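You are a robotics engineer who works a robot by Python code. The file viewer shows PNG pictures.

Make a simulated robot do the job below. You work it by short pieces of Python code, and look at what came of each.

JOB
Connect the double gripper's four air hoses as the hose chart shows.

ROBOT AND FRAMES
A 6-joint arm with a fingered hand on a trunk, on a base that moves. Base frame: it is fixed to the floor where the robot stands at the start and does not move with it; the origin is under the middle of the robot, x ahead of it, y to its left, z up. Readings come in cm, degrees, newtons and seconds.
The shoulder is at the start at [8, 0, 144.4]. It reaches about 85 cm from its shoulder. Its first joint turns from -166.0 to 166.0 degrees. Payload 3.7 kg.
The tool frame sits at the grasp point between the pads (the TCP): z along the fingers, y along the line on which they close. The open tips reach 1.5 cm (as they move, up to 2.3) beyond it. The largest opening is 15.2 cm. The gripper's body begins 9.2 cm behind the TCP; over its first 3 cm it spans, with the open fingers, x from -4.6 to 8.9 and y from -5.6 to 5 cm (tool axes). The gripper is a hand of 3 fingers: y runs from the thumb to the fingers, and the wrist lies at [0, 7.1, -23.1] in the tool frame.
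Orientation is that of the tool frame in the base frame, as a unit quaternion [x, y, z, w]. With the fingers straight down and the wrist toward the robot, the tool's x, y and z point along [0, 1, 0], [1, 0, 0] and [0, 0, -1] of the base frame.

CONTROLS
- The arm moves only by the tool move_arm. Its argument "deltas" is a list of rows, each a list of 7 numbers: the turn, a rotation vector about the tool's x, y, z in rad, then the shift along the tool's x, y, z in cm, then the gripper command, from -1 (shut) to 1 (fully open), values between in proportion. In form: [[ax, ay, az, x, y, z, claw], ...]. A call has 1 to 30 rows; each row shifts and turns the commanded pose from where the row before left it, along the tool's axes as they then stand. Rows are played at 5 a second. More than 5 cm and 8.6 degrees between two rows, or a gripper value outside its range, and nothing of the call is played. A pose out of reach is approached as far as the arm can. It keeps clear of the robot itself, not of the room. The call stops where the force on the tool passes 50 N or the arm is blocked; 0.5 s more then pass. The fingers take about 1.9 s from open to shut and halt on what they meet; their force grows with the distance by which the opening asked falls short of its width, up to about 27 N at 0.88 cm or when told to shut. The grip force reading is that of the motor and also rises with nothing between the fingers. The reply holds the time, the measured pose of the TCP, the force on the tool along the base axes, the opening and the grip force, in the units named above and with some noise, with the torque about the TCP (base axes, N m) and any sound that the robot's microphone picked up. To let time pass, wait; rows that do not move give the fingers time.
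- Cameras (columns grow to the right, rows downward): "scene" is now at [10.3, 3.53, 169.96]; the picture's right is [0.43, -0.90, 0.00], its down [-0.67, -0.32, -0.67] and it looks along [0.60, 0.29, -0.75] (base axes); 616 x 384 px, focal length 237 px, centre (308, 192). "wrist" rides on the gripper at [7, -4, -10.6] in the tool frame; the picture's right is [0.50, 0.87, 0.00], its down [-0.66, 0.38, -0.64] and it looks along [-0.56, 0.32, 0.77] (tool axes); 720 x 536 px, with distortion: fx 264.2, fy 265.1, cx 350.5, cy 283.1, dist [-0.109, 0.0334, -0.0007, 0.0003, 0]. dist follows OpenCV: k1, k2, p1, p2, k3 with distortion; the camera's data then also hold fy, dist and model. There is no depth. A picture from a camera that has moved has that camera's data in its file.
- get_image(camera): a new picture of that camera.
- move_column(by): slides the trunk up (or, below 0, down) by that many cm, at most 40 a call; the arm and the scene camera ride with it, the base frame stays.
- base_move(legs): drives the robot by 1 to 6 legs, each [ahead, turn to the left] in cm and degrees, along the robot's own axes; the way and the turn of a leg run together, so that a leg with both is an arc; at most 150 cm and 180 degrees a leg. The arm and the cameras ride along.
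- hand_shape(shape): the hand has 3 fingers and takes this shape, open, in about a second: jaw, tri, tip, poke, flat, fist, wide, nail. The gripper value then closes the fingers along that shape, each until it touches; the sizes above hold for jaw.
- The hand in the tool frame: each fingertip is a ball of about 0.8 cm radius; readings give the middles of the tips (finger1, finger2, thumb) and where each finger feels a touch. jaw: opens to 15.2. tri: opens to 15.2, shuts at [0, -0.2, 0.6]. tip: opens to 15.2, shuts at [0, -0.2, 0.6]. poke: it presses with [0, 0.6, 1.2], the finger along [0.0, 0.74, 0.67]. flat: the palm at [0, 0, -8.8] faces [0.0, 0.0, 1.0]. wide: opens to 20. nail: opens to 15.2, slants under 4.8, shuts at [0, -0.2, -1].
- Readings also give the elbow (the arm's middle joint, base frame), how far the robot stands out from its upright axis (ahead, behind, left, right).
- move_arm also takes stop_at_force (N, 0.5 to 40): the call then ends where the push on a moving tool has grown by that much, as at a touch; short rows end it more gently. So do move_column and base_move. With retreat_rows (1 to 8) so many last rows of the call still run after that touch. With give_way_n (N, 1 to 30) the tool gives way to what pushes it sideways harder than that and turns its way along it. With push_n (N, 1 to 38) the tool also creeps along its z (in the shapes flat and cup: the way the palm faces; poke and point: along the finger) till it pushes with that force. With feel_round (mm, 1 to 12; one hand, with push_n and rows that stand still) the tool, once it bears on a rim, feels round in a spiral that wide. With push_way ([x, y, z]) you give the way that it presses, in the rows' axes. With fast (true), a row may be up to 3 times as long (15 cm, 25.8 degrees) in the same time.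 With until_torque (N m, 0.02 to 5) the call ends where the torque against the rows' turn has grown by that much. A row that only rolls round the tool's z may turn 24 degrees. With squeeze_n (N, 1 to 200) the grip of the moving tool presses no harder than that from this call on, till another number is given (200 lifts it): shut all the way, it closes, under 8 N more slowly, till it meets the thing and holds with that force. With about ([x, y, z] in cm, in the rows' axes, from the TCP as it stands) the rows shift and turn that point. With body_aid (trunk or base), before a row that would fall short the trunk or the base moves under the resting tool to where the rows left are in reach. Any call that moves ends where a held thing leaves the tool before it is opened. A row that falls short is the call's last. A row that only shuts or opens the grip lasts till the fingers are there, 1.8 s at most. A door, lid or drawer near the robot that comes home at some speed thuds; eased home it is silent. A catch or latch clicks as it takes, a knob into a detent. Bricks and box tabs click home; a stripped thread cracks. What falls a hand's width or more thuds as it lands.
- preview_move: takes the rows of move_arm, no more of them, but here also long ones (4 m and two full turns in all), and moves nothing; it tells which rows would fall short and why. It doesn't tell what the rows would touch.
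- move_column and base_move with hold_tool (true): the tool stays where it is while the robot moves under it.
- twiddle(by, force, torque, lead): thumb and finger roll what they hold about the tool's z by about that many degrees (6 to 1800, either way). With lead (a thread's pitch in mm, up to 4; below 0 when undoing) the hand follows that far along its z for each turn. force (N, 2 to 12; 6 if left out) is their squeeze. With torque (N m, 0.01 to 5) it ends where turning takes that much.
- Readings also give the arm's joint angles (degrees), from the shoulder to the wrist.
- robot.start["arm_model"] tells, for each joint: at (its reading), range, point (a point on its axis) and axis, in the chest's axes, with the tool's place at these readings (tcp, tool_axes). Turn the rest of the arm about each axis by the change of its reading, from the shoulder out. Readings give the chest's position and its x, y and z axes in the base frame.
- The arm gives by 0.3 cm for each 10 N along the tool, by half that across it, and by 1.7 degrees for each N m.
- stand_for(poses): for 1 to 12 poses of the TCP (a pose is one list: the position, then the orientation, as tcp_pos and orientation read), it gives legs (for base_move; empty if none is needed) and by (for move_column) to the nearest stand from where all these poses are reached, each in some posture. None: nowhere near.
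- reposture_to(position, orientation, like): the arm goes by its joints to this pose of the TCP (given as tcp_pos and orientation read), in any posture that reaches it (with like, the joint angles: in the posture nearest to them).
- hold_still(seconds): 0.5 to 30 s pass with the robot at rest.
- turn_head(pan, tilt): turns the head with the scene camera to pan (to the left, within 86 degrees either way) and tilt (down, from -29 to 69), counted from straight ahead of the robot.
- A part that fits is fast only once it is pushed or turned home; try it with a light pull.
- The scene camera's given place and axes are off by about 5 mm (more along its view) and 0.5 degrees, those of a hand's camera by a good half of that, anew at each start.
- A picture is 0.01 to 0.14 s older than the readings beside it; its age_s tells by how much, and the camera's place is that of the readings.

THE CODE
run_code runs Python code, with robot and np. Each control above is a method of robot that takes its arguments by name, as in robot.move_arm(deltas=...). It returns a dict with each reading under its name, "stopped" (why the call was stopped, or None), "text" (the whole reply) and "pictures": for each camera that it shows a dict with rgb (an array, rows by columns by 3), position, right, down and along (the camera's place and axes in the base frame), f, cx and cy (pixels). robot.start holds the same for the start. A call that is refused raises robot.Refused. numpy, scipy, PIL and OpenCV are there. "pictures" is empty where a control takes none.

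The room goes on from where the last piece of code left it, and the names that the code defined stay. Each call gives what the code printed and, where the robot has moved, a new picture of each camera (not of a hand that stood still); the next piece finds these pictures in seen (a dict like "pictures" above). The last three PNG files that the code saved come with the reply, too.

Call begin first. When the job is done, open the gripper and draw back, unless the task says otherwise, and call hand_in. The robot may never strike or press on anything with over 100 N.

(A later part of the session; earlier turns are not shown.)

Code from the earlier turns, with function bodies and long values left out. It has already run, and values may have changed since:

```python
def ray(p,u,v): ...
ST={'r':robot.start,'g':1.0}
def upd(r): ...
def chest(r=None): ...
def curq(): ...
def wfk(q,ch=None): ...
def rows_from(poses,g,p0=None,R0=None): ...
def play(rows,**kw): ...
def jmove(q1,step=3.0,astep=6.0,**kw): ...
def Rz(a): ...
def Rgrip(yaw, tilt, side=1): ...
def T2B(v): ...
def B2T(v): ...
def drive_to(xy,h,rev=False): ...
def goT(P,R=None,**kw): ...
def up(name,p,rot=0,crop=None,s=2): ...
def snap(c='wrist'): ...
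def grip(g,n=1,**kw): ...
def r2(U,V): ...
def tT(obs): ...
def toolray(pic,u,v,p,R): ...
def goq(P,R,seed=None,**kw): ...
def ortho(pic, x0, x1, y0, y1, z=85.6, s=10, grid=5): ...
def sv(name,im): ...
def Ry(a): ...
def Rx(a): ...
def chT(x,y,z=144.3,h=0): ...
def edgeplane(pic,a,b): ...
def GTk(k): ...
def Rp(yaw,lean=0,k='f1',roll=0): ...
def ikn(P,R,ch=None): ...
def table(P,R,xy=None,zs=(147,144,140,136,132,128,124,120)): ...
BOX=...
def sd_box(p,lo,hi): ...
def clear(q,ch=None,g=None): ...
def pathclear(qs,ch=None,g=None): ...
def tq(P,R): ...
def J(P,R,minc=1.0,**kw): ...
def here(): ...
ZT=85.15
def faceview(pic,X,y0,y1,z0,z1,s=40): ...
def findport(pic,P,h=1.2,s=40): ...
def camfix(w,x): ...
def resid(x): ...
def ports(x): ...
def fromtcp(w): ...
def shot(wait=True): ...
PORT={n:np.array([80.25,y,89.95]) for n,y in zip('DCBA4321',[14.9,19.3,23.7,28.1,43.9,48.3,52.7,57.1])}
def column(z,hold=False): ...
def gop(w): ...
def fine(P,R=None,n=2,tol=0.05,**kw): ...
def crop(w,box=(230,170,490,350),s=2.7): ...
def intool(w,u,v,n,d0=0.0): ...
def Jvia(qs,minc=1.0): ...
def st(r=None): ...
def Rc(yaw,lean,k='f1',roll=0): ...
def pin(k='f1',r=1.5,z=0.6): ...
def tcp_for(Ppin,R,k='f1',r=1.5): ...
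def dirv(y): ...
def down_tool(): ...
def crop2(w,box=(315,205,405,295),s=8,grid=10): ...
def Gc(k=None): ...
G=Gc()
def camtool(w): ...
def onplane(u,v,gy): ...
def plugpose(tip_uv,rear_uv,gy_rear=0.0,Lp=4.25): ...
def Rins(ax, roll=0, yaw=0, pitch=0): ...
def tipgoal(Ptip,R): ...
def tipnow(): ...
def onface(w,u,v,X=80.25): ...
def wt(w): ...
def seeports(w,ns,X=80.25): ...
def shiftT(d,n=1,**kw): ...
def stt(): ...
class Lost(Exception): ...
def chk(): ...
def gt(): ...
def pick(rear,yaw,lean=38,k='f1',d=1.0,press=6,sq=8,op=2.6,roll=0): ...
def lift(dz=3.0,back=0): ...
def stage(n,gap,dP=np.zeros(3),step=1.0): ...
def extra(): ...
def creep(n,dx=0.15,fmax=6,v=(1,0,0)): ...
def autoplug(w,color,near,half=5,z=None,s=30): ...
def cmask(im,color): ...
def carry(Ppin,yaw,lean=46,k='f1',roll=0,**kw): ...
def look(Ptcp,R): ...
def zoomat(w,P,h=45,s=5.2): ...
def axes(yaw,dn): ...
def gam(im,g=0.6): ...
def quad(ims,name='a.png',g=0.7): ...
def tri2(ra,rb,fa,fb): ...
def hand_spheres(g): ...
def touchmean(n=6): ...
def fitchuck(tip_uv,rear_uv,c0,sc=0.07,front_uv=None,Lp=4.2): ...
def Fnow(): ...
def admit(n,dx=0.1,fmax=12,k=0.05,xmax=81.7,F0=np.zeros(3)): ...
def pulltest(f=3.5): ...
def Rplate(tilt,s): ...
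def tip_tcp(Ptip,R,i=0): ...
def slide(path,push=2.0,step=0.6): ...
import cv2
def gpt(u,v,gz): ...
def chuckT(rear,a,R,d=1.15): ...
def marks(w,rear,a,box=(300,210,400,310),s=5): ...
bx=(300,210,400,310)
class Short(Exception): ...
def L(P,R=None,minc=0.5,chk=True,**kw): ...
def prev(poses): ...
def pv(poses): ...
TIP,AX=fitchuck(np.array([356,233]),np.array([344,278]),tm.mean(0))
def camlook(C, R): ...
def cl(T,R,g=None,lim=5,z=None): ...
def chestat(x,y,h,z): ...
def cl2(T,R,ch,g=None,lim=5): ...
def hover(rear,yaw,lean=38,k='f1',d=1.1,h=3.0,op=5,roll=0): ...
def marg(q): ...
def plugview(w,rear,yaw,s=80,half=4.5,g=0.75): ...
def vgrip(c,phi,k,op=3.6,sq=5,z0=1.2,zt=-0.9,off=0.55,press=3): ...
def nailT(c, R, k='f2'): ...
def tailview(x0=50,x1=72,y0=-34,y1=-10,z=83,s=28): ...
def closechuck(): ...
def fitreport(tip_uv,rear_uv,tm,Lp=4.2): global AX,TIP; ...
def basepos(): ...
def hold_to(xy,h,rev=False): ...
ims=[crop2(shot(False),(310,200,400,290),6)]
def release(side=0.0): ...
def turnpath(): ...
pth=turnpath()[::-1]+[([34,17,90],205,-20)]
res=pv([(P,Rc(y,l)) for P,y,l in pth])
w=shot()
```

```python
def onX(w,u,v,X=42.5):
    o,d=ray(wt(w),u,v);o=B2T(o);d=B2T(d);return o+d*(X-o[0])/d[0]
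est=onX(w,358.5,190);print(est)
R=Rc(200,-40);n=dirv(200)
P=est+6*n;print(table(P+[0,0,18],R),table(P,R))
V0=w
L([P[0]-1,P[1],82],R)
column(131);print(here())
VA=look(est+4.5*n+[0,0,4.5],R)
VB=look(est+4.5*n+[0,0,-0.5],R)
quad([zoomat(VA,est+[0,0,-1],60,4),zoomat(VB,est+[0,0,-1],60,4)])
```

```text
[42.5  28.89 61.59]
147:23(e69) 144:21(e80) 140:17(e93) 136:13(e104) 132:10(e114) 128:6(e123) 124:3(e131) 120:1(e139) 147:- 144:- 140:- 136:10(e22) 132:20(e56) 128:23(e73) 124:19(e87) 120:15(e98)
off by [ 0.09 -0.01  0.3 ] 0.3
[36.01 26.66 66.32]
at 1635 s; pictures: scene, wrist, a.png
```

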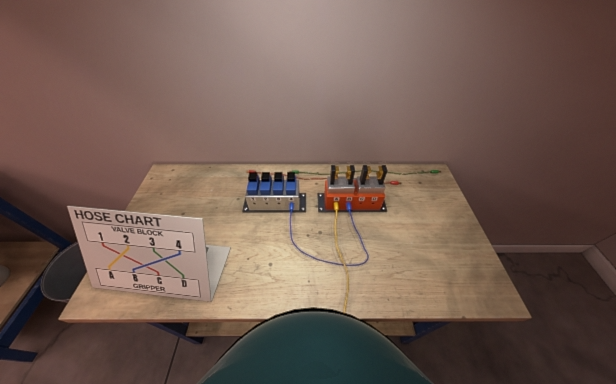

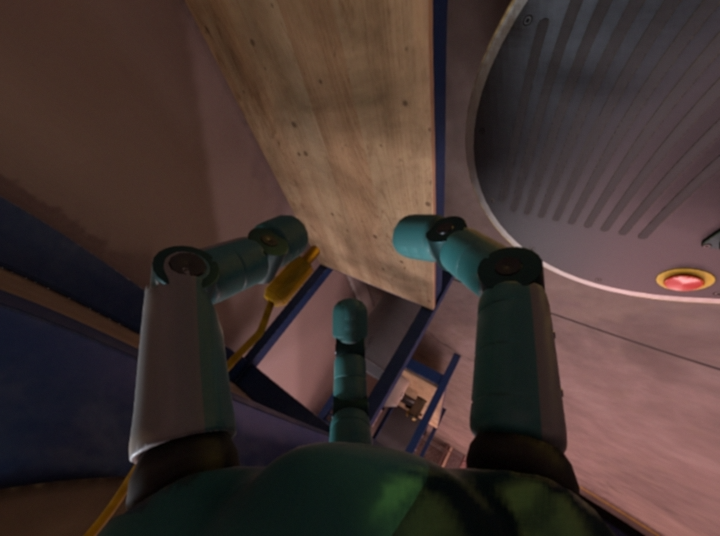

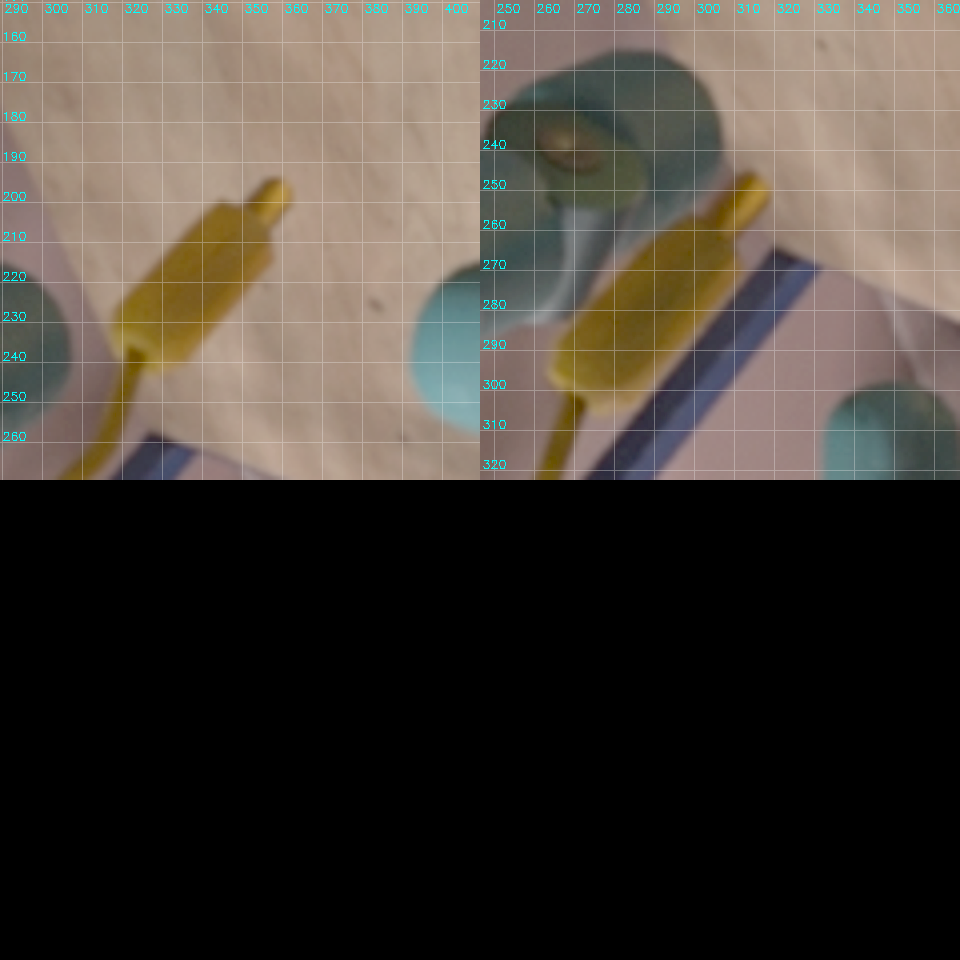

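```python
rear,yw,dn=tri2((324,237),(271.5,300.3),(359,197.5),(315,249))
a,_=axes(yw,dn);print(a)
for yaw,lean in ((200,-40),(190,-36),(180,-36)):
    R=Rc(yaw,lean);T=chuckT(rear,a,R,1.1);print(yaw,lean,T,cl(T,R,gop(3.2)),G@R.T@T2B(a))
```

```text
[42.14 28.34 63.9 ] [[-0.4, -0.3], [0.4, 0.3]] [42.09 28.23 59.83] [[-0.5, -0.4], [0.6, 0.5]] len 4.07 yaw -114.6 down 88.4
[-0.01 -0.03 -1.  ]
200 -40 [41.79 28.19 63.22] m21 [106. -20.  71.  73. -75.  91.]{'apron': 3.8} [ 0.66  0.02 -0.75]
190 -36 [41.81 28.25 63.24] m22 [103. -26.  78.  78. -63.  92.]{'apron': 4.2} [ 0.6   0.02 -0.8 ]
180 -36 [41.8  28.31 63.24] m22 [101. -30.  79.  86. -53.  91.]{'apron': 4.8} [ 0.6   0.03 -0.8 ]
at 1635 s; pictures: none, as the robot has not moved
```

```python
R=Rc(200,-40);T=chuckT(rear,a,R,1.1)
L(T+3.2*n,R,chk=False,step=1.0);grip(gop(3.2),4)
L(T+0.1*n,R,chk=False,step=0.5,stop_at_force=2.5);fine(T+0.1*n,R,stop_at_force=2.5);gt()
w=shot();sv('a.png',marks(w,rear,a,s=7))
```

```text
off by [-0.31  0.05  0.03] 0.4
  G tips [[2.44, 0.01, -0.58], [-1.2, -2.09, -0.62], [-1.23, 2.12, -0.63]] touch [] op 3.26 gf 0.1 F [-0.19 -0.58  0.  ] z 63.27
at 1642 s; pictures: scene, wrist, a.png
```

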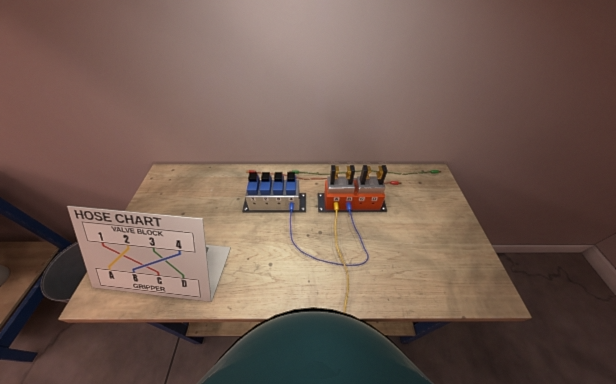

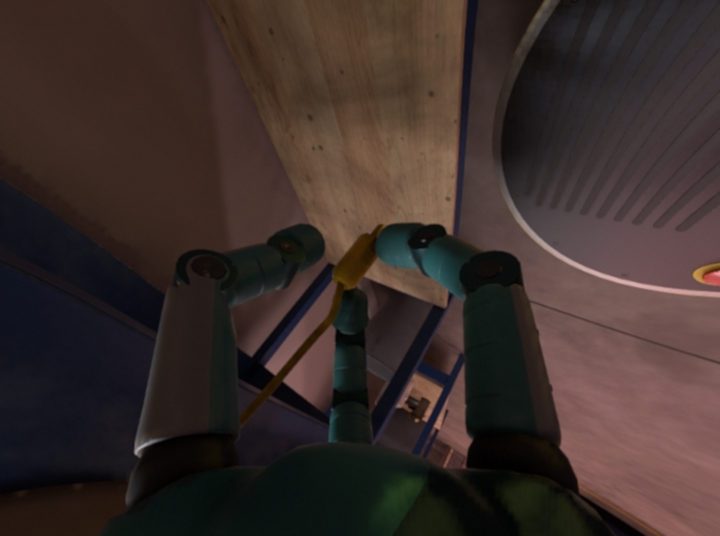

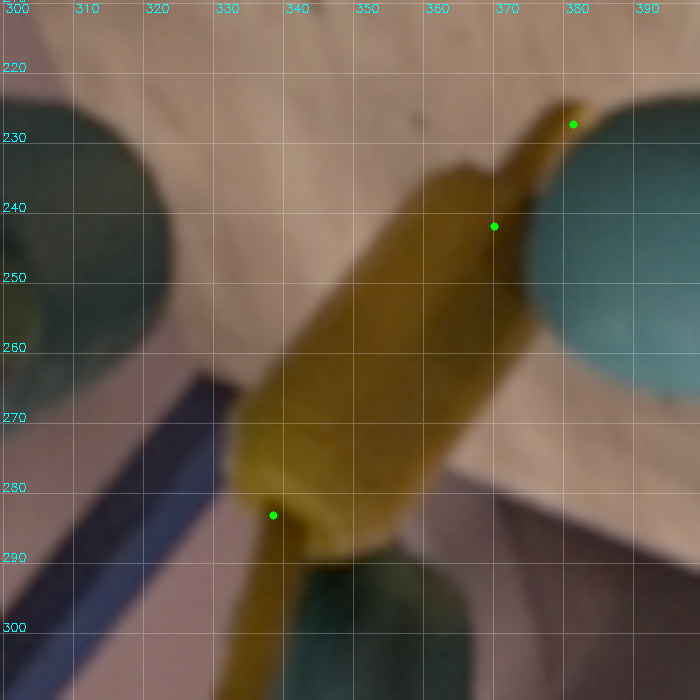

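```python
fine(T+0.4*n+[0,0,-0.05],R,n=2,tol=0.04)
ims=[crop2(shot(),bx,5)]+closechuck();quad(ims)
```

```text
G tips [[1.52, 0.02, -0.39], [-0.91, -1.34, -0.51], [-0.8, 1.31, -0.47]] touch [None, [-0.53, -0.69, -0.37], [-0.61, 0.57, -0.39]] op 1.86 gf 1.3 F [ 0.07 -0.06 -0.13] z 63.17
  G tips [[1.31, 0.02, -0.59], [-0.61, -1.09, -0.44], [-0.73, 1.23, -0.66]] touch [[0.68, 0.15, -0.69], [-0.5, -0.46, -0.53], [-0.4, 0.7, -0.62]] op 1.26 gf 5.0 F [ 0.19 -0.02 -0.03] z 63.17
at 1648 s; pictures: scene, wrist, a.png
```

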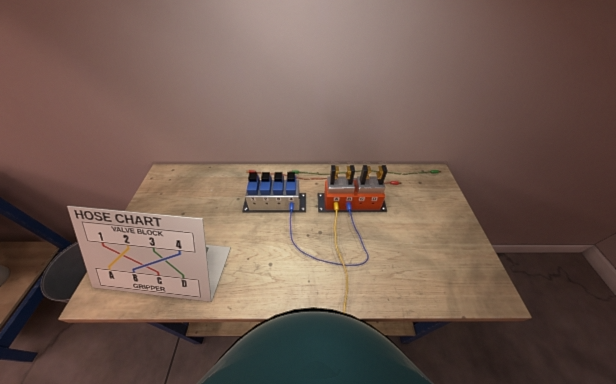

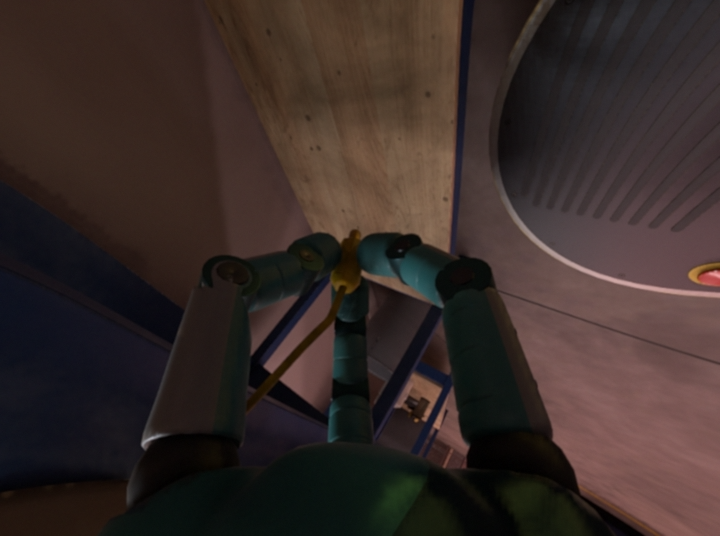

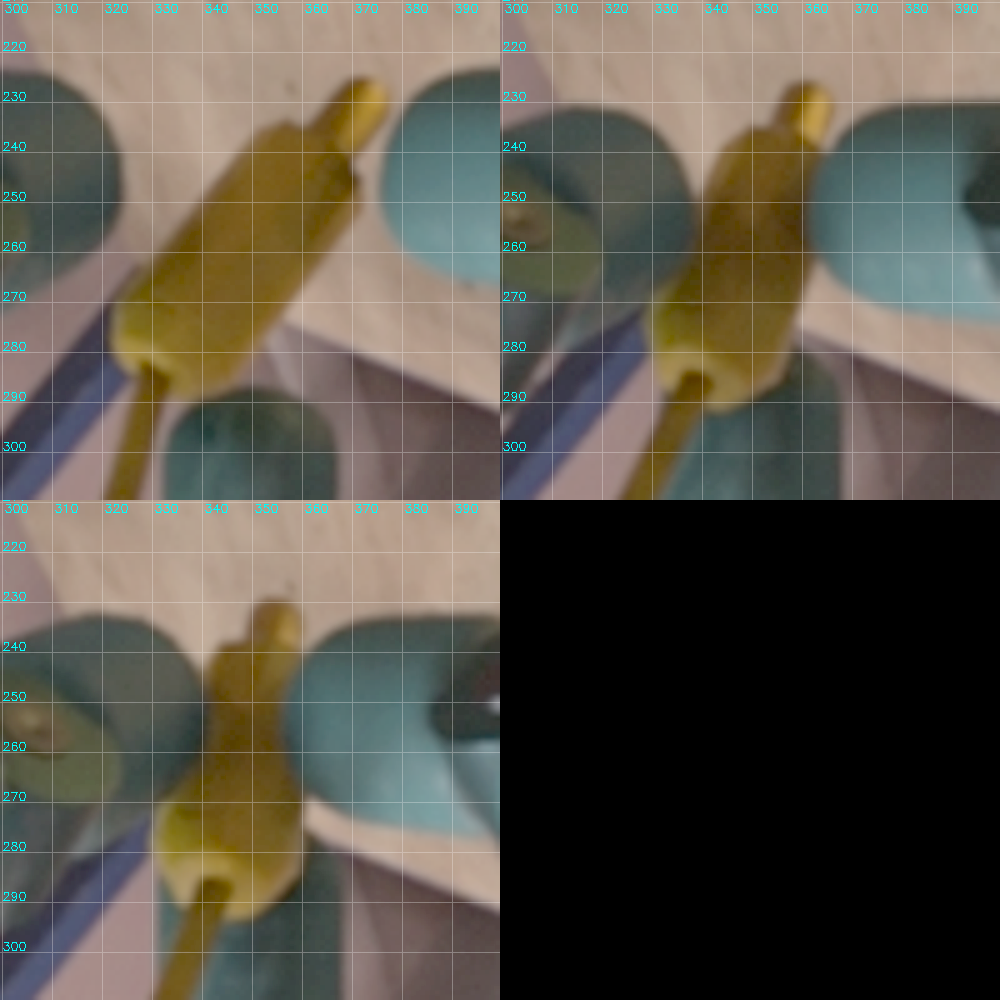

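```python
grip(-1,3,squeeze_n=14);gt()
L([38.0,25,66],Rc(200,-32),step=1.0);chk()
column(147);chk();gt()
pth=[([38,19,92],210,-12)]+turnpath()+[([70,50,96],360,78)]
res=pv([(P,Rc(y,l)) for P,y,l in pth]);print(res)
ims=[]
if res=='OK':
    for P,y,l in pth:
        L(P,Rc(y,l),step=1.5,astep=4);chk();ims.append(cv2.resize(shot(False)['rgb'],None,fx=0.8,fy=0.8))
    quad([ims[i] for i in (2,4,6,7)]);gt()
```

```text
G tips [[1.26, 0.06, -0.58], [-0.62, -1.07, -0.49], [-0.73, 1.23, -0.66]] touch [[0.6, 0.14, -0.6], [-0.49, -0.5, -0.47], [-0.32, 0.66, -0.54]] op 1.31 gf 9.8 F [ 0.09 -0.09 -0.21] z 63.16
  G tips [[1.26, 0.06, -0.58], [-0.62, -1.07, -0.49], [-0.68, 1.16, -0.57]] touch [[0.75, 0.19, -0.64], [-0.52, -0.52, -0.39], [-0.4, 0.67, -0.52]] op 1.3 gf 10.1 F [-0.61 -0.    0.  ] z 81.89
OK
off by [-0.23  0.2   0.1 ] 0.3
off by [-0.15 -0.04 -0.29] 0.3
off by [0.3  0.2  0.05] 0.6
  G tips [[1.26, 0.06, -0.58], [-0.62, -1.07, -0.49], [-0.63, 1.03, -0.49]] touch [[0.7, 0.17, -0.61], [-0.5, -0.5, -0.55], [-0.34, 0.71, -0.52]] op 1.23 gf 12.4 F [-0.53  0.49 -1.3 ] z 96.05
at 1670 s; pictures: scene, wrist, a.png
```

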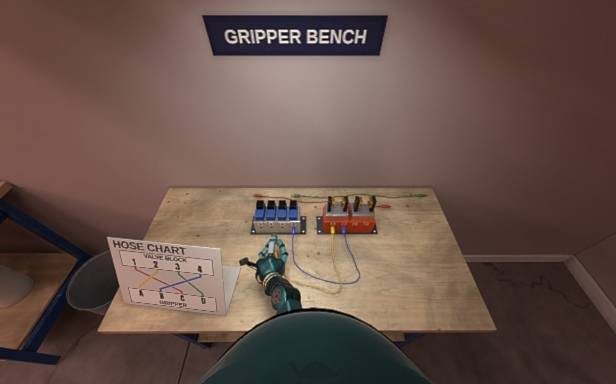

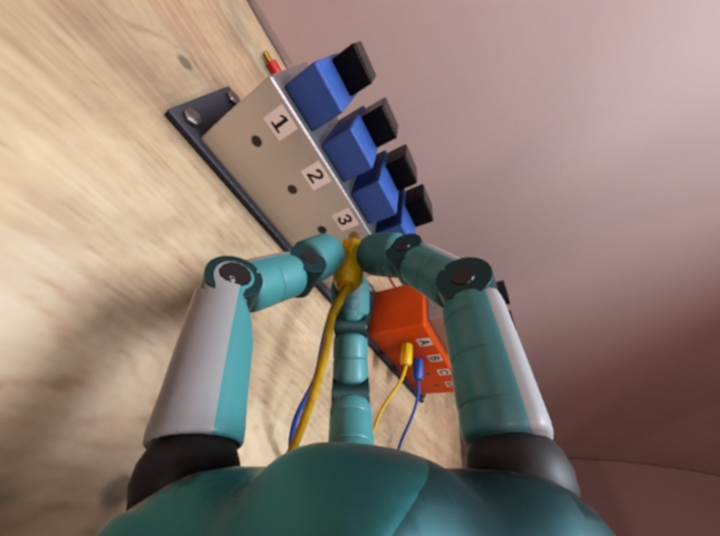

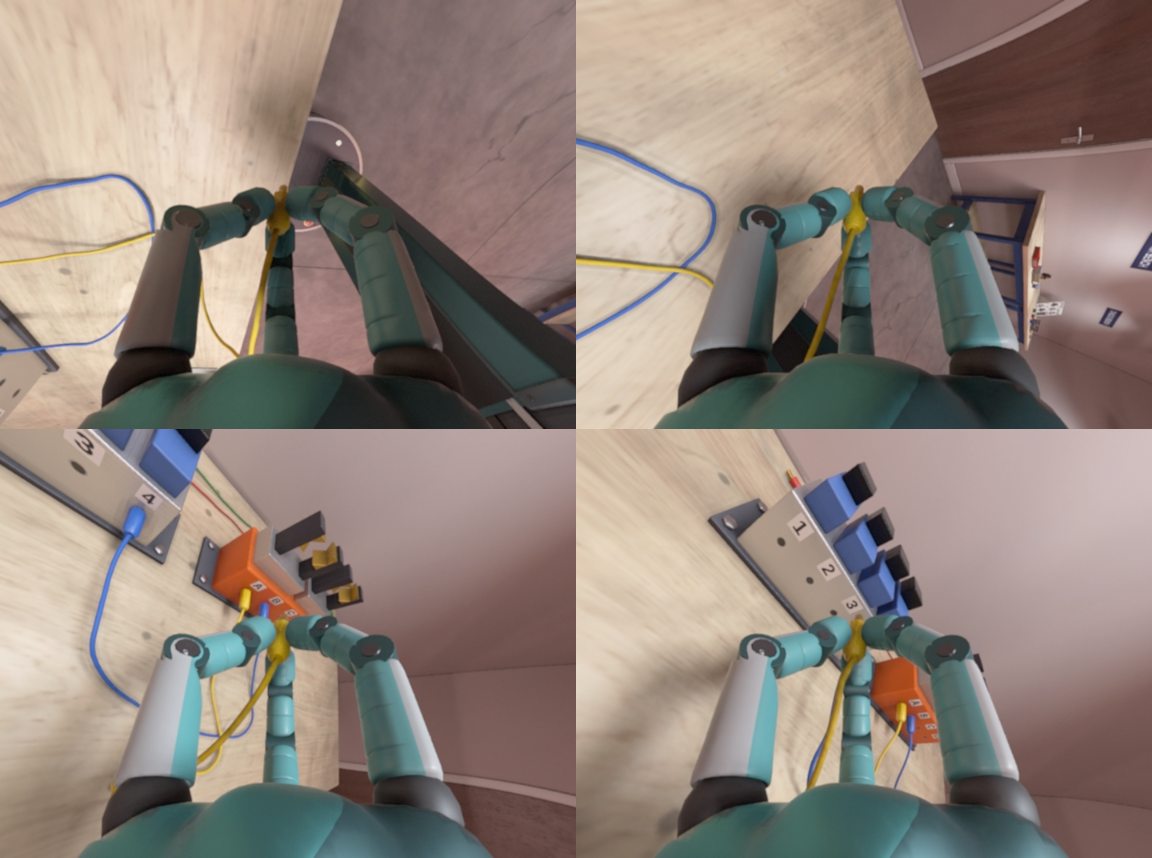

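```python
column(140,hold=True);chk()
grip(-1,4,squeeze_n=23);gt()
w=shot();tm=touchmean(4);print(tm,tm.mean(0))
sv('a.png',crop2(w,(310,210,390,300),10))
```

```text
G tips [[1.26, 0.06, -0.58], [-0.58, -1.08, -0.47], [-0.63, 1.03, -0.49]] touch [[0.73, 0.15, -0.53], [-0.47, -0.48, -0.45], [-0.4, 0.68, -0.54]] op 1.26 gf 16.6 F [ 0.19  0.01 -0.2 ] z 96.09
[[ 0.7   0.18 -0.6 ]
 [-0.54 -0.51 -0.52]
 [-0.41  0.69 -0.51]] [-0.08  0.12 -0.54]
at 1676 s; pictures: scene, wrist, a.png
```

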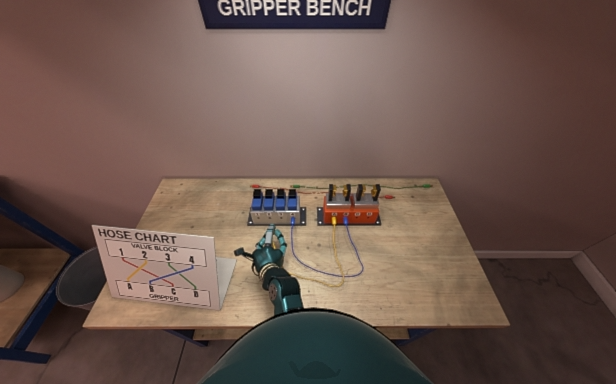

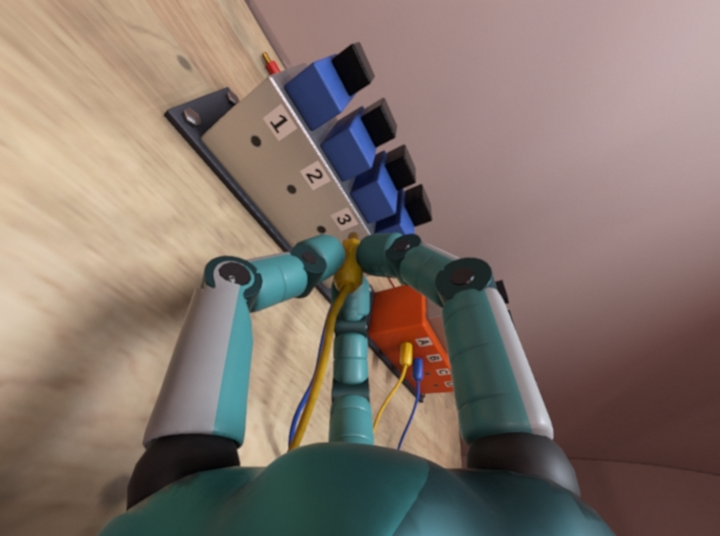

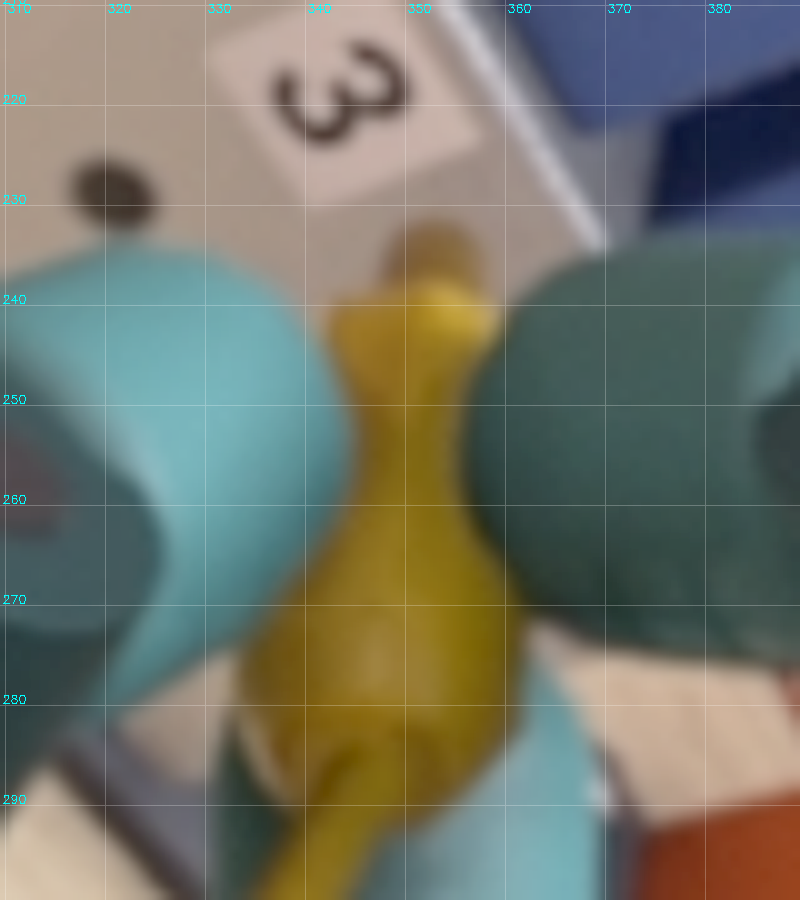

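```python
grip(-1,3,squeeze_n=27);gt()
fitreport([353,236],[346.7,284],tm,4.25)
RI=Rins(AX)
T=tipgoal(PORT['2']+[1.25,0,0],RI);print(cl(T,RI))
L(tipgoal(PORT['2']+[-3,0,2],RI),RI,chk=False,step=1,astep=3);chk()
stage('2',1.8,step=0.5)
w=shot();print(seeports(w,['1','2','3']));stt()
sv('a.png',crop2(w,(290,170,410,290),7))
```

```text
G tips [[1.26, 0.06, -0.58], [-0.59, -1.0, -0.49], [-0.58, 1.07, -0.48]] touch [[0.67, 0.19, -0.57], [-0.59, -0.51, -0.4], [-0.47, 0.71, -0.53]] op 1.28 gf 19.3 F [-0.04  0.19 -0.28] z 96.09
tip [ 0.27  0.06 -3.42] rear [-0.13  0.07  0.81] theta 84.6 yaw -0.1 res [-0.22 -0.03 -0.38 -0.05  1.11 -0.81] sd [0.04 0.06 0.01 0.01 0.09]
finger front beyond sleeve front: [-0.69 -0.95 -0.96]
m29 [-16.   5.  69.  68. -21.  -5.]{'table': 1.1, 'valve': 0.5, 'valve2': 2.5, 'apron': 4.7}
{'1': array([ 0.  ,  0.05, -0.05]), '2': array([ 0.  ,  0.07, -0.03])}
tip [78.38 52.91 89.88] F [-0.    0.06 -0.03] op 1.26 gf 18.7 touch [[0.74, 0.24, 0.62], [-0.67, 0.15, 0.36], [-0.05, -0.81, 0.56]]  []
at 1681 s; pictures: scene, wrist, a.png
```

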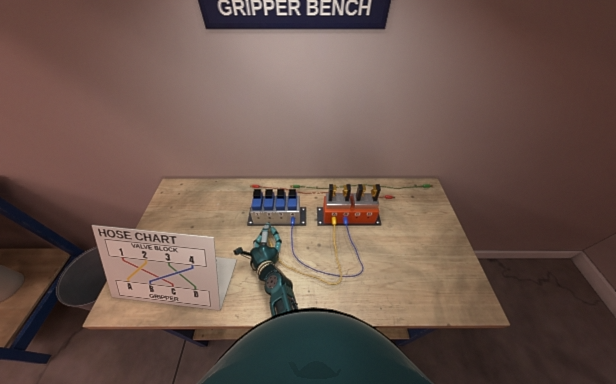

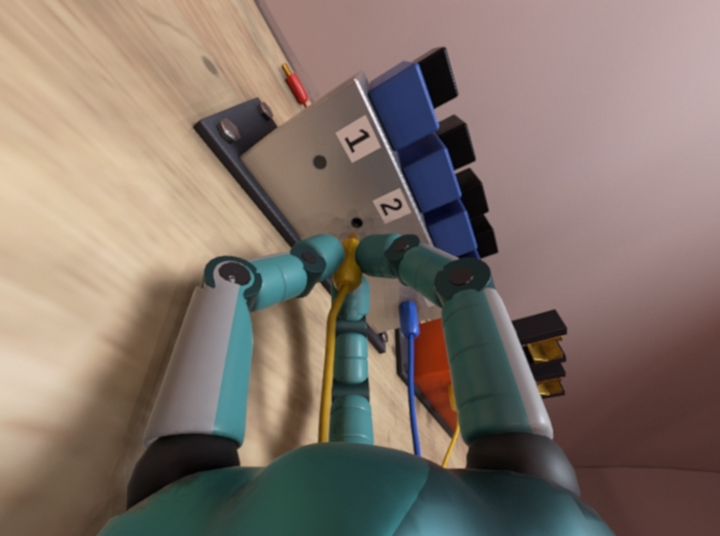

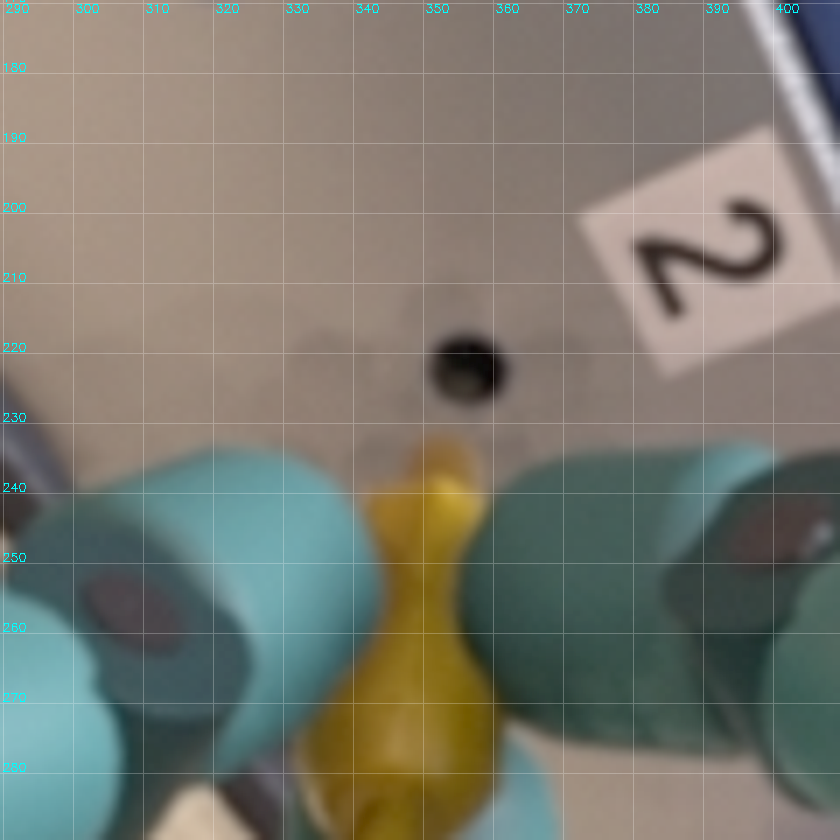

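```python
dP=seeports(w,['2'])['2']
stage('2',0.35,dP,step=0.4);stt()
ims=[crop2(shot(),(310,200,400,290),6)]
creep(8,0.13,4.5)
ims.append(crop2(shot(),(310,200,400,290),6));quad(ims)
```

```text
tip [79.86 52.62 90.04] F [ 0.81 -0.64  0.7 ] op 1.26 gf 18.9 touch [[0.73, 0.19, 0.56], [-0.64, 0.25, 0.41], [-0.02, -0.78, 0.52]]  []
[80.   52.62 90.08] F [-0.27 -0.21 -0.22] gf 19.1 [[0.8, 0.2, -0.6], [-0.5, -0.5, -0.4], [-0.4, 0.7, -0.5]] 
[80.15 52.77 89.96] F [-0.4   0.03 -0.38] gf 18.9 [[0.8, 0.2, -0.6], [-0.5, -0.5, -0.4], [-0.3, 0.6, -0.5]] 
[80.38 52.77 89.89] F [-0.49 -0.39 -0.55] gf 18.6 [[0.8, 0.2, -0.4], [-0.5, -0.5, -0.4], [-0.5, 0.7, -0.5]] 
[80.34 52.67 89.97] F [-1.5   0.5  -0.34] gf 18.6 [[0.7, 0.2, -0.5], [-0.5, -0.6, -0.4], [-0.4, 0.6, -0.5]] 
[80.52 52.65 90.01] F [-2.45  0.45  0.12] gf 26.8 [[0.6, 0.2, -0.5], [-0.5, -0.5, -0.4], [-0.5, 0.6, -0.5]] 
[80.57 52.68 90.02] F [-3.74  0.4  -0.56] gf 26.8 [[0.6, 0.2, -0.5], [-0.5, -0.6, -0.4], [-0.4, 0.7, -0.4]] 
[80.56 52.69 89.93] F [-4.59  1.01 -0.31] gf 27.0 [[0.6, 0.1, -0.5], [-0.6, -0.5, -0.4], [-0.3, 0.7, -0.6]]
at 1690 s; pictures: scene, wrist, a.png
```

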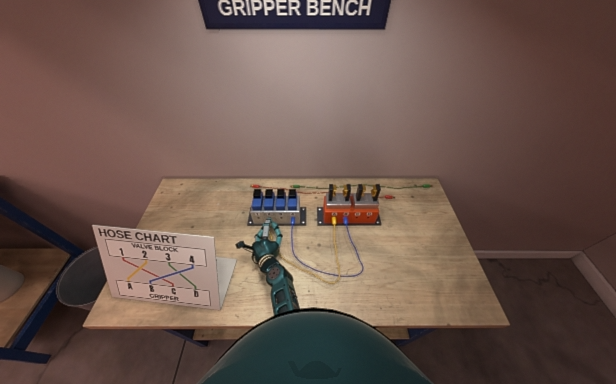

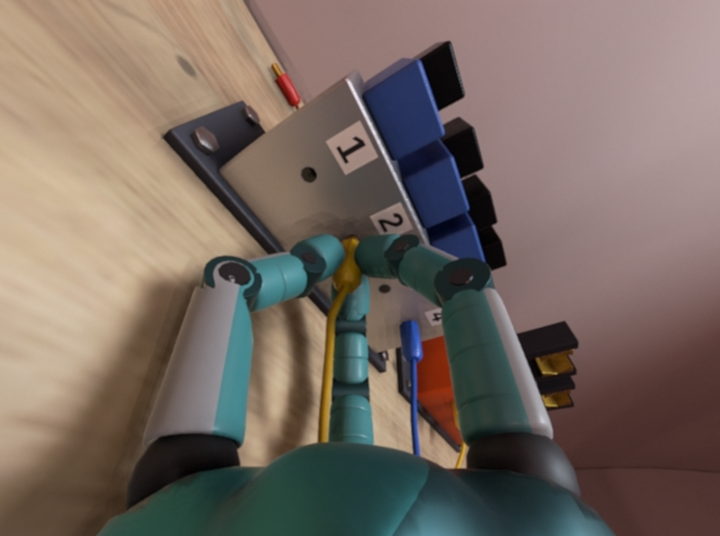

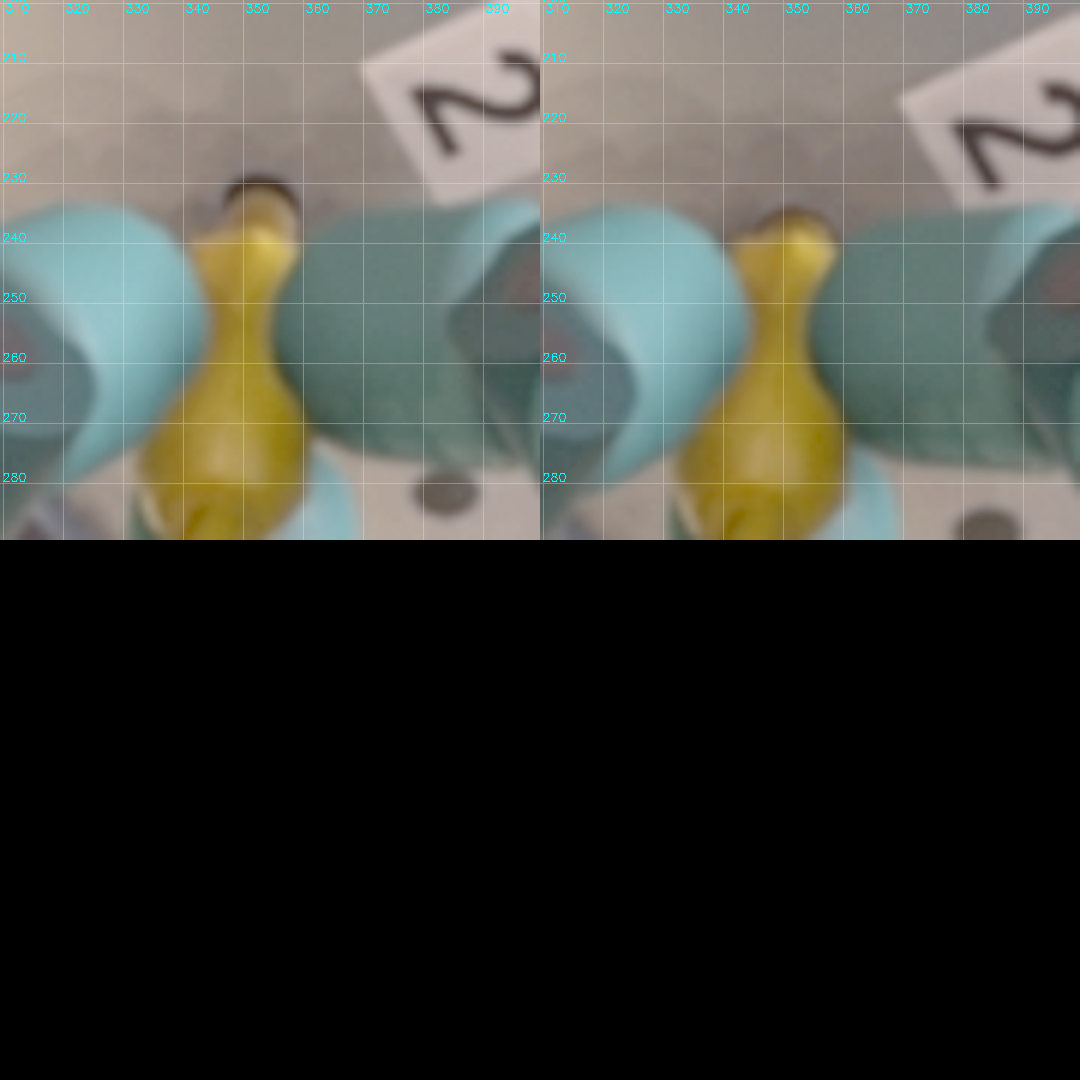

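```python
admit(10,0.1,12)
if not extra(): 
    print('second');admit(10,0.1,19)
ok=any('snap' in e for e in extra());print('snap',ok)
sv('a.png',crop2(shot(False),(310,200,400,290),6))
if ok:
    pulltest(3);release(0.5)
```

```text
[80.52 52.57 89.96] F [-3.68  0.5  -0.42] gf 26.8 [[0.6, 0.1, -0.5], [-0.4, -0.5, -0.4], [-0.4, 0.7, -0.4]] 
[80.8  52.63 90.  ] F [-4.29  0.37  0.21] gf 27.0 [[0.6, 0.2, -0.5], [-0.4, -0.5, -0.4], [-0.3, 0.7, -0.5]] 
[80.82 52.64 89.98] F [-5.31 -0.27  0.68] gf 26.6 [[0.7, 0.2, -0.5], [-0.4, -0.5, -0.4], [-0.4, 0.7, -0.5]] 
[80.96 52.82 90.06] F [-6.21  0.09  0.86] gf 26.7 [[0.7, 0.1, -0.4], [-0.5, -0.4, -0.4], [-0.4, 0.7, -0.5]] 
[81.05 52.81 89.99] F [-7.48 -0.33 -0.07] gf 26.8 [[0.6, 0.1, -0.5], [-0.4, -0.5, -0.4], [-0.4, 0.6, -0.5]] 
[81.07 52.82 89.98] F [-8.63 -0.17  1.24] gf 26.9 [[0.6, 0.1, -0.5], [-0.4, -0.5, -0.4], [-0.5, 0.6, -0.4]] 
[80.93 52.75 89.94] F [-10.15  -0.2    0.71] gf 26.9 [[0.6, 0.1, -0.4], [-0.4, -0.5, -0.4], [-0.4, 0.7, -0.5]] 
[80.97 52.75 89.95] F [-11.86  -0.33   0.67] gf 26.9 [[0.6, 0.0, -0.5], [-0.5, -0.5, -0.4], [-0.4, 0.6, -0.5]] 
[81.02 52.76 89.91] F [-11.59  -0.19  -0.35] gf 27.0 [[0.6, 0.1, -0.4], [-0.4, -0.5, -0.4], [-0.3, 0.7, -0.5]] 
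[81.21 52.8  89.94] F [-13.13   0.11  -0.24] gf 26.8 [[0.7, 0.2, -0.5], [-0.5, -0.6, -0.4], [-0.4, 0.7, -0.5]] 
second
[81.22 52.8  89.94] F [-13.96  -0.49  -0.33] gf 27.3 [[0.6, 0.1, -0.5], [-0.4, -0.4, -0.4], [-0.4, 0.7, -0.5]] 
[81.48 52.67 89.86] F [-11.22   0.69  -0.88] gf 26.9 [[0.6, 0.2, -0.5], [-0.4, -0.4, -0.4], [-0.4, 0.6, -0.5]] ['heard: snap']
snap True
 pull [81.47 52.66 89.87] [-8.1   1.76 -0.74] 
 pull [81.46 52.65 89.87] [-5.69  1.7  -0.88] 
 pull [81.44 52.66 89.88] [-2.91  0.4  -1.82] 
 pull [81.43 52.67 89.89] [-0.51  0.2  -1.82] 
 pull [81.39 52.75 89.99] [ 0.61 -0.07 -0.99] 
 pull [81.37 52.75 90.01] [ 3.5   0.34 -1.16] 
  G tips [[2.31, -0.08, -0.59], [-1.1, -1.94, -0.62], [-1.11, 1.89, -0.59]] touch [] op 2.86 gf 0.1 F [ 0.74 -0.05 -0.2 ] z 90.16
None [0.62 0.71 0.1 ]
None [ 0.26 -0.25 -0.6 ]
None [-0.67 -0.4  -0.5 ]
at 1715 s; pictures: scene, wrist, a.png
```

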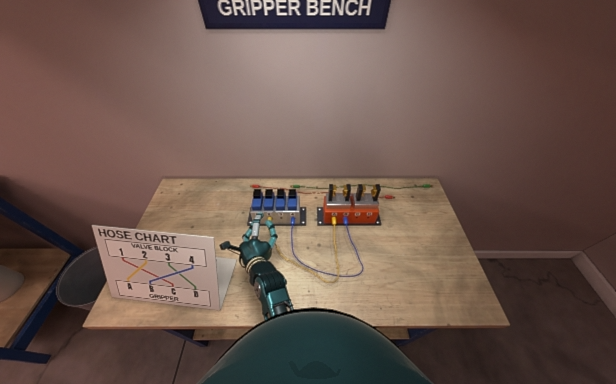

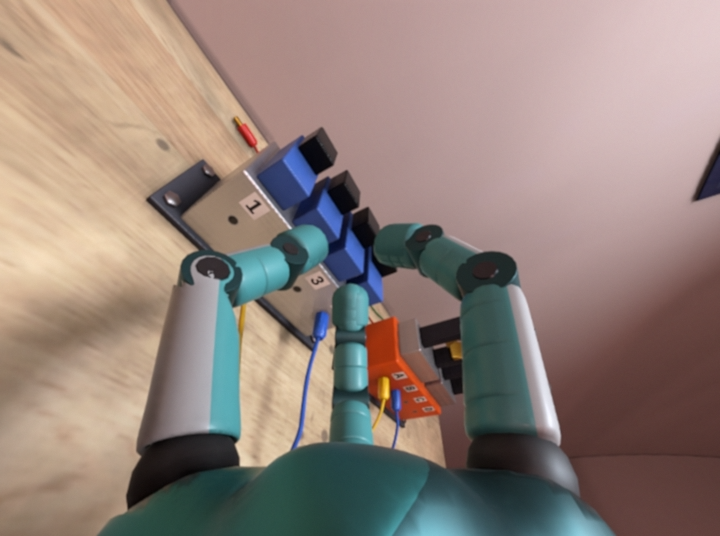

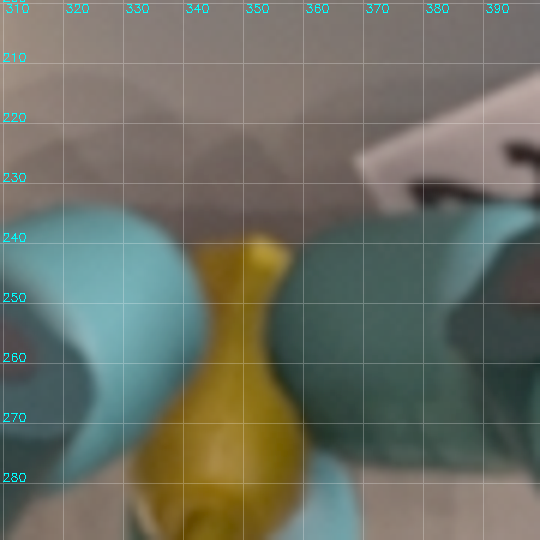

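```python
BOX['wall']=([105.6,-200,0],[120,200,250])
def score(T,R,ch,g=gop(3.6),skip=('table','apron','floor')):
    q,D=ikn(T,R,ch)
    if q is None: return -99,0
    c=clear(q,ch,g=g);return min(marg(q),q[2]-15),min(v for k,v in c.items() if k not in skip)
for b in [(70,-50,80),(64,-50,60),(70,-55,70)]:
  for k,phi,sg in [('f1',180,-1),('f2',0,1),('th',0,1),('f1',0,1),('f2',180,-1)]:
    out=[]
    for c,ro in [([94,3,85.8],0),([94,-15,87],5),([94,-26,85],35),([94,-26.3,81.5],65)]:
        R=Rc(phi,0,k,sg*ro);T=nailT(c,R,k)
        best=max((score(T,R,chestat(*b,z))+(z,) for z in (147,141,135,129,123)))
        out.append('%.0f/%.1f/%d'%best)
    print(b,k,phi,out)
```

```text
(70, -50, 80) f1 180 ['-2/1.5/129', '14/6.3/147', '12/6.3/147', '16/6.3/147']
(70, -50, 80) f2 0 ['-22/3.3/123', '-4/3.4/147', '13/3.4/147', '18/3.5/147']
(70, -50, 80) th 0 ['33/3.2/141', '25/5.5/135', '9/5.5/129', '18/5.5/141']
(70, -50, 80) f1 0 ['37/3.2/141', '25/3.4/147', '12/3.5/147', '-8/3.4/123']
(70, -50, 80) f2 180 ['-2/0.5/147', '14/0.5/147', '16/0.5/147', '18/0.5/123']
(64, -50, 60) f1 180 ['-4/1.5/123', '18/6.3/147', '15/6.3/147', '19/6.3/147']
(64, -50, 60) f2 0 ['-99/0.0/147', '1/3.4/147', '13/3.4/147', '26/3.5/147']
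(64, -50, 60) th 0 ['36/3.3/135', '29/5.5/135', '8/5.5/129', '20/5.5/147']
(64, -50, 60) f1 0 ['37/3.2/135', '33/3.4/147', '14/3.4/147', '-5/3.4/123']
(64, -50, 60) f2 180 ['-8/0.5/147', '18/0.5/147', '17/0.5/147', '18/0.5/135']
(70, -55, 70) f1 180 ['-99/0.0/147', '14/6.3/147', '12/6.3/147', '14/6.3/147']
(70, -55, 70) f2 0 ['-99/0.0/147', '2/3.4/147', '14/3.4/147', '21/3.5/147']
(70, -55, 70) th 0 ['27/3.3/129', '32/5.5/147', '4/5.5/147', '16/5.5/147']
(70, -55, 70) f1 0 ['37/3.2/135', '32/3.4/147', '18/3.4/147', '3/3.4/123']
(70, -55, 70) f2 180 ['3/0.5/141', '2/0.5/147', '12/0.5/147', '18/0.5/141']
at 1715 s; pictures: none, as the robot has not moved
```

```python
column(147)
P,R=[60,41,104],Rc(0,55);print(pv([(P,R)]))
L(P,R)
upd(robot.turn_head(pan=0,tilt=55))
r=upd(robot.base_move(legs=[[-6,0]]))
drive_to(T2B([10,-55,0]),9.2-20)
drive_to(T2B([55,-76,0]),9.2+55)
drive_to(T2B([70,-55,0]),9.2+70)
print(basepos(),here())
```

```text
OK
Traceback (most recent call last):
  File "code231", line 4, in <module>
    L(P,R)
    ~^^^^^
  File "code136", line 6, in L
    qs=[tq(P0+(P-P0)*s,R0@Rot.from_rotvec(rv*s).as_matrix()) for s in np.linspace(0.05,1,20)]
        ~~^^^^^^^^^^^^^^^^^^^^^^^^^^^^^^^^^^^^^^^^^^^^^^^^^^
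  File "code25", line 38, in tq
    assert marg(q)>0.5,'limit %s'%q
           ^^^^^^^^^^^
AssertionError: limit [  3.24 -19.57 129.66  36.6  -77.96  41.11]
at 1716 s; pictures: scene, wrist
```

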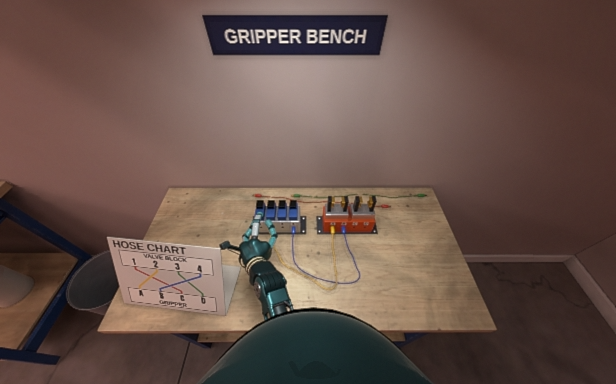

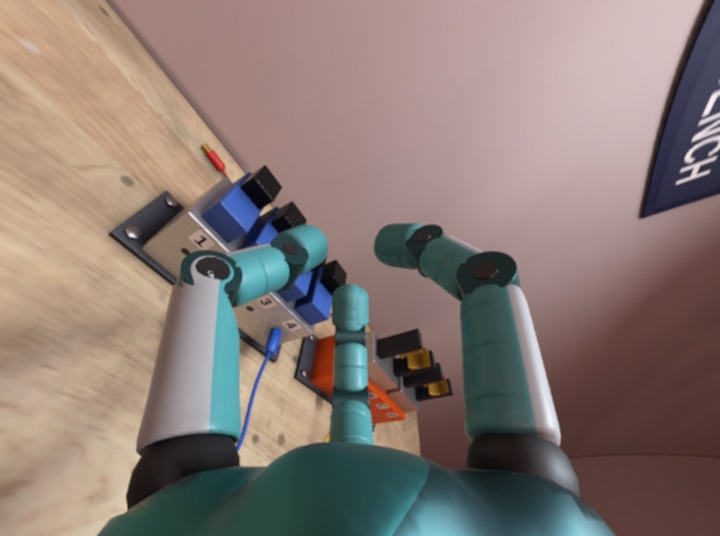

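```python
P,R=[61.5,36,103],Rc(0,50);print(cl(P,R))
L(P,R)
upd(robot.turn_head(pan=0,tilt=55))
r=upd(robot.base_move(legs=[[-6,0]]));print(r['stands out'])
drive_to(T2B([10,-55,0]),9.2-20)
drive_to(T2B([53,-78,0]),9.2+55)
drive_to(T2B([70,-55,0]),9.2+70)
print(basepos(),here())
```

```text
m10 [  21.  -12.  127.   42. -100.   36.]{}
[46.7, 26.8, 30.4, 30.4]
[[0, -91.6466922527507], [92.61872470054769, 0], [0, 71.54669225275069]] None [19.01, -52.19, -9.5] [ 10.42 -54.56   0.  ]
[[0, -10.135283968981582], [48.60532023595044, 0], [0, 83.83528396898157]] None [64.84, -68.25, 65.5] [ 53.09 -77.74   0.  ]
[[0, -2.930344608046397], [28.33483007607822, 0], [0, 16.630344608046414]] None [77.88, -42.82, 79.8] [ 70.03 -54.72   0.  ]
(array([ 70.03, -54.72]), 70.6) [ 85.84 -14.21 103.33]
at 1744 s; pictures: scene, wrist
```

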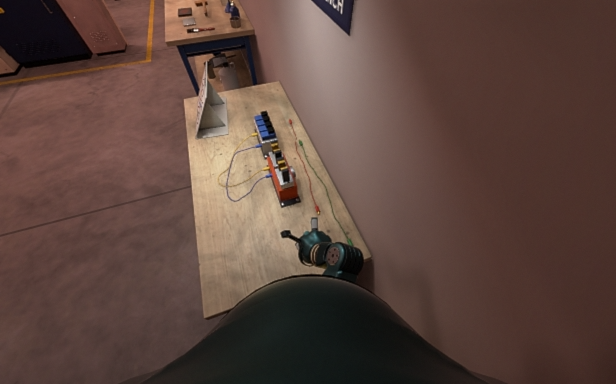

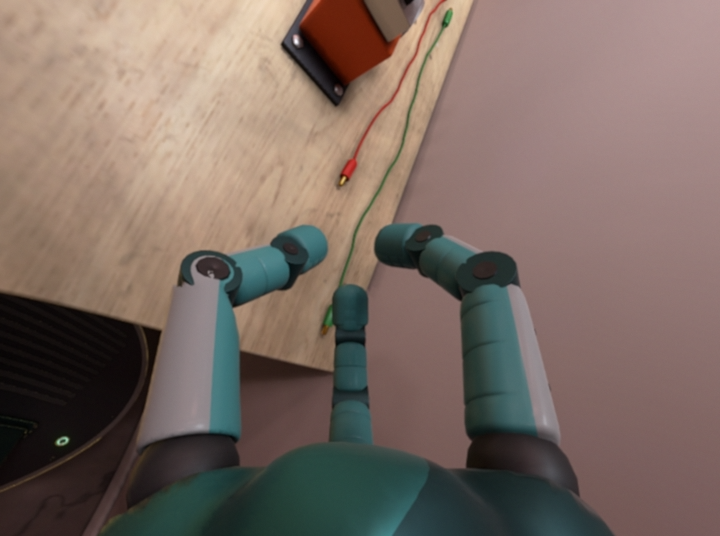

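```python
import inspect
s=snap('scene')
sv('a.png',gam(ortho(s,44,108,-28,70,z=ZT+0.5,s=12,grid=5),0.7))
sv('b.png',gam(s['rgb'],0.8))
print(basepos(),here(),chest())
```

```text
(array([ 70.03, -54.72]), 70.6) [ 85.84 -14.21 103.33] (array([ 77.51, -43.01, 146.74]), array([[ 0.18, -0.98, -0.  ],
       [ 0.98,  0.18, -0.  ],
       [ 0.  , -0.  ,  1.  ]]))
at 1744 s; pictures: a.png, b.png
```

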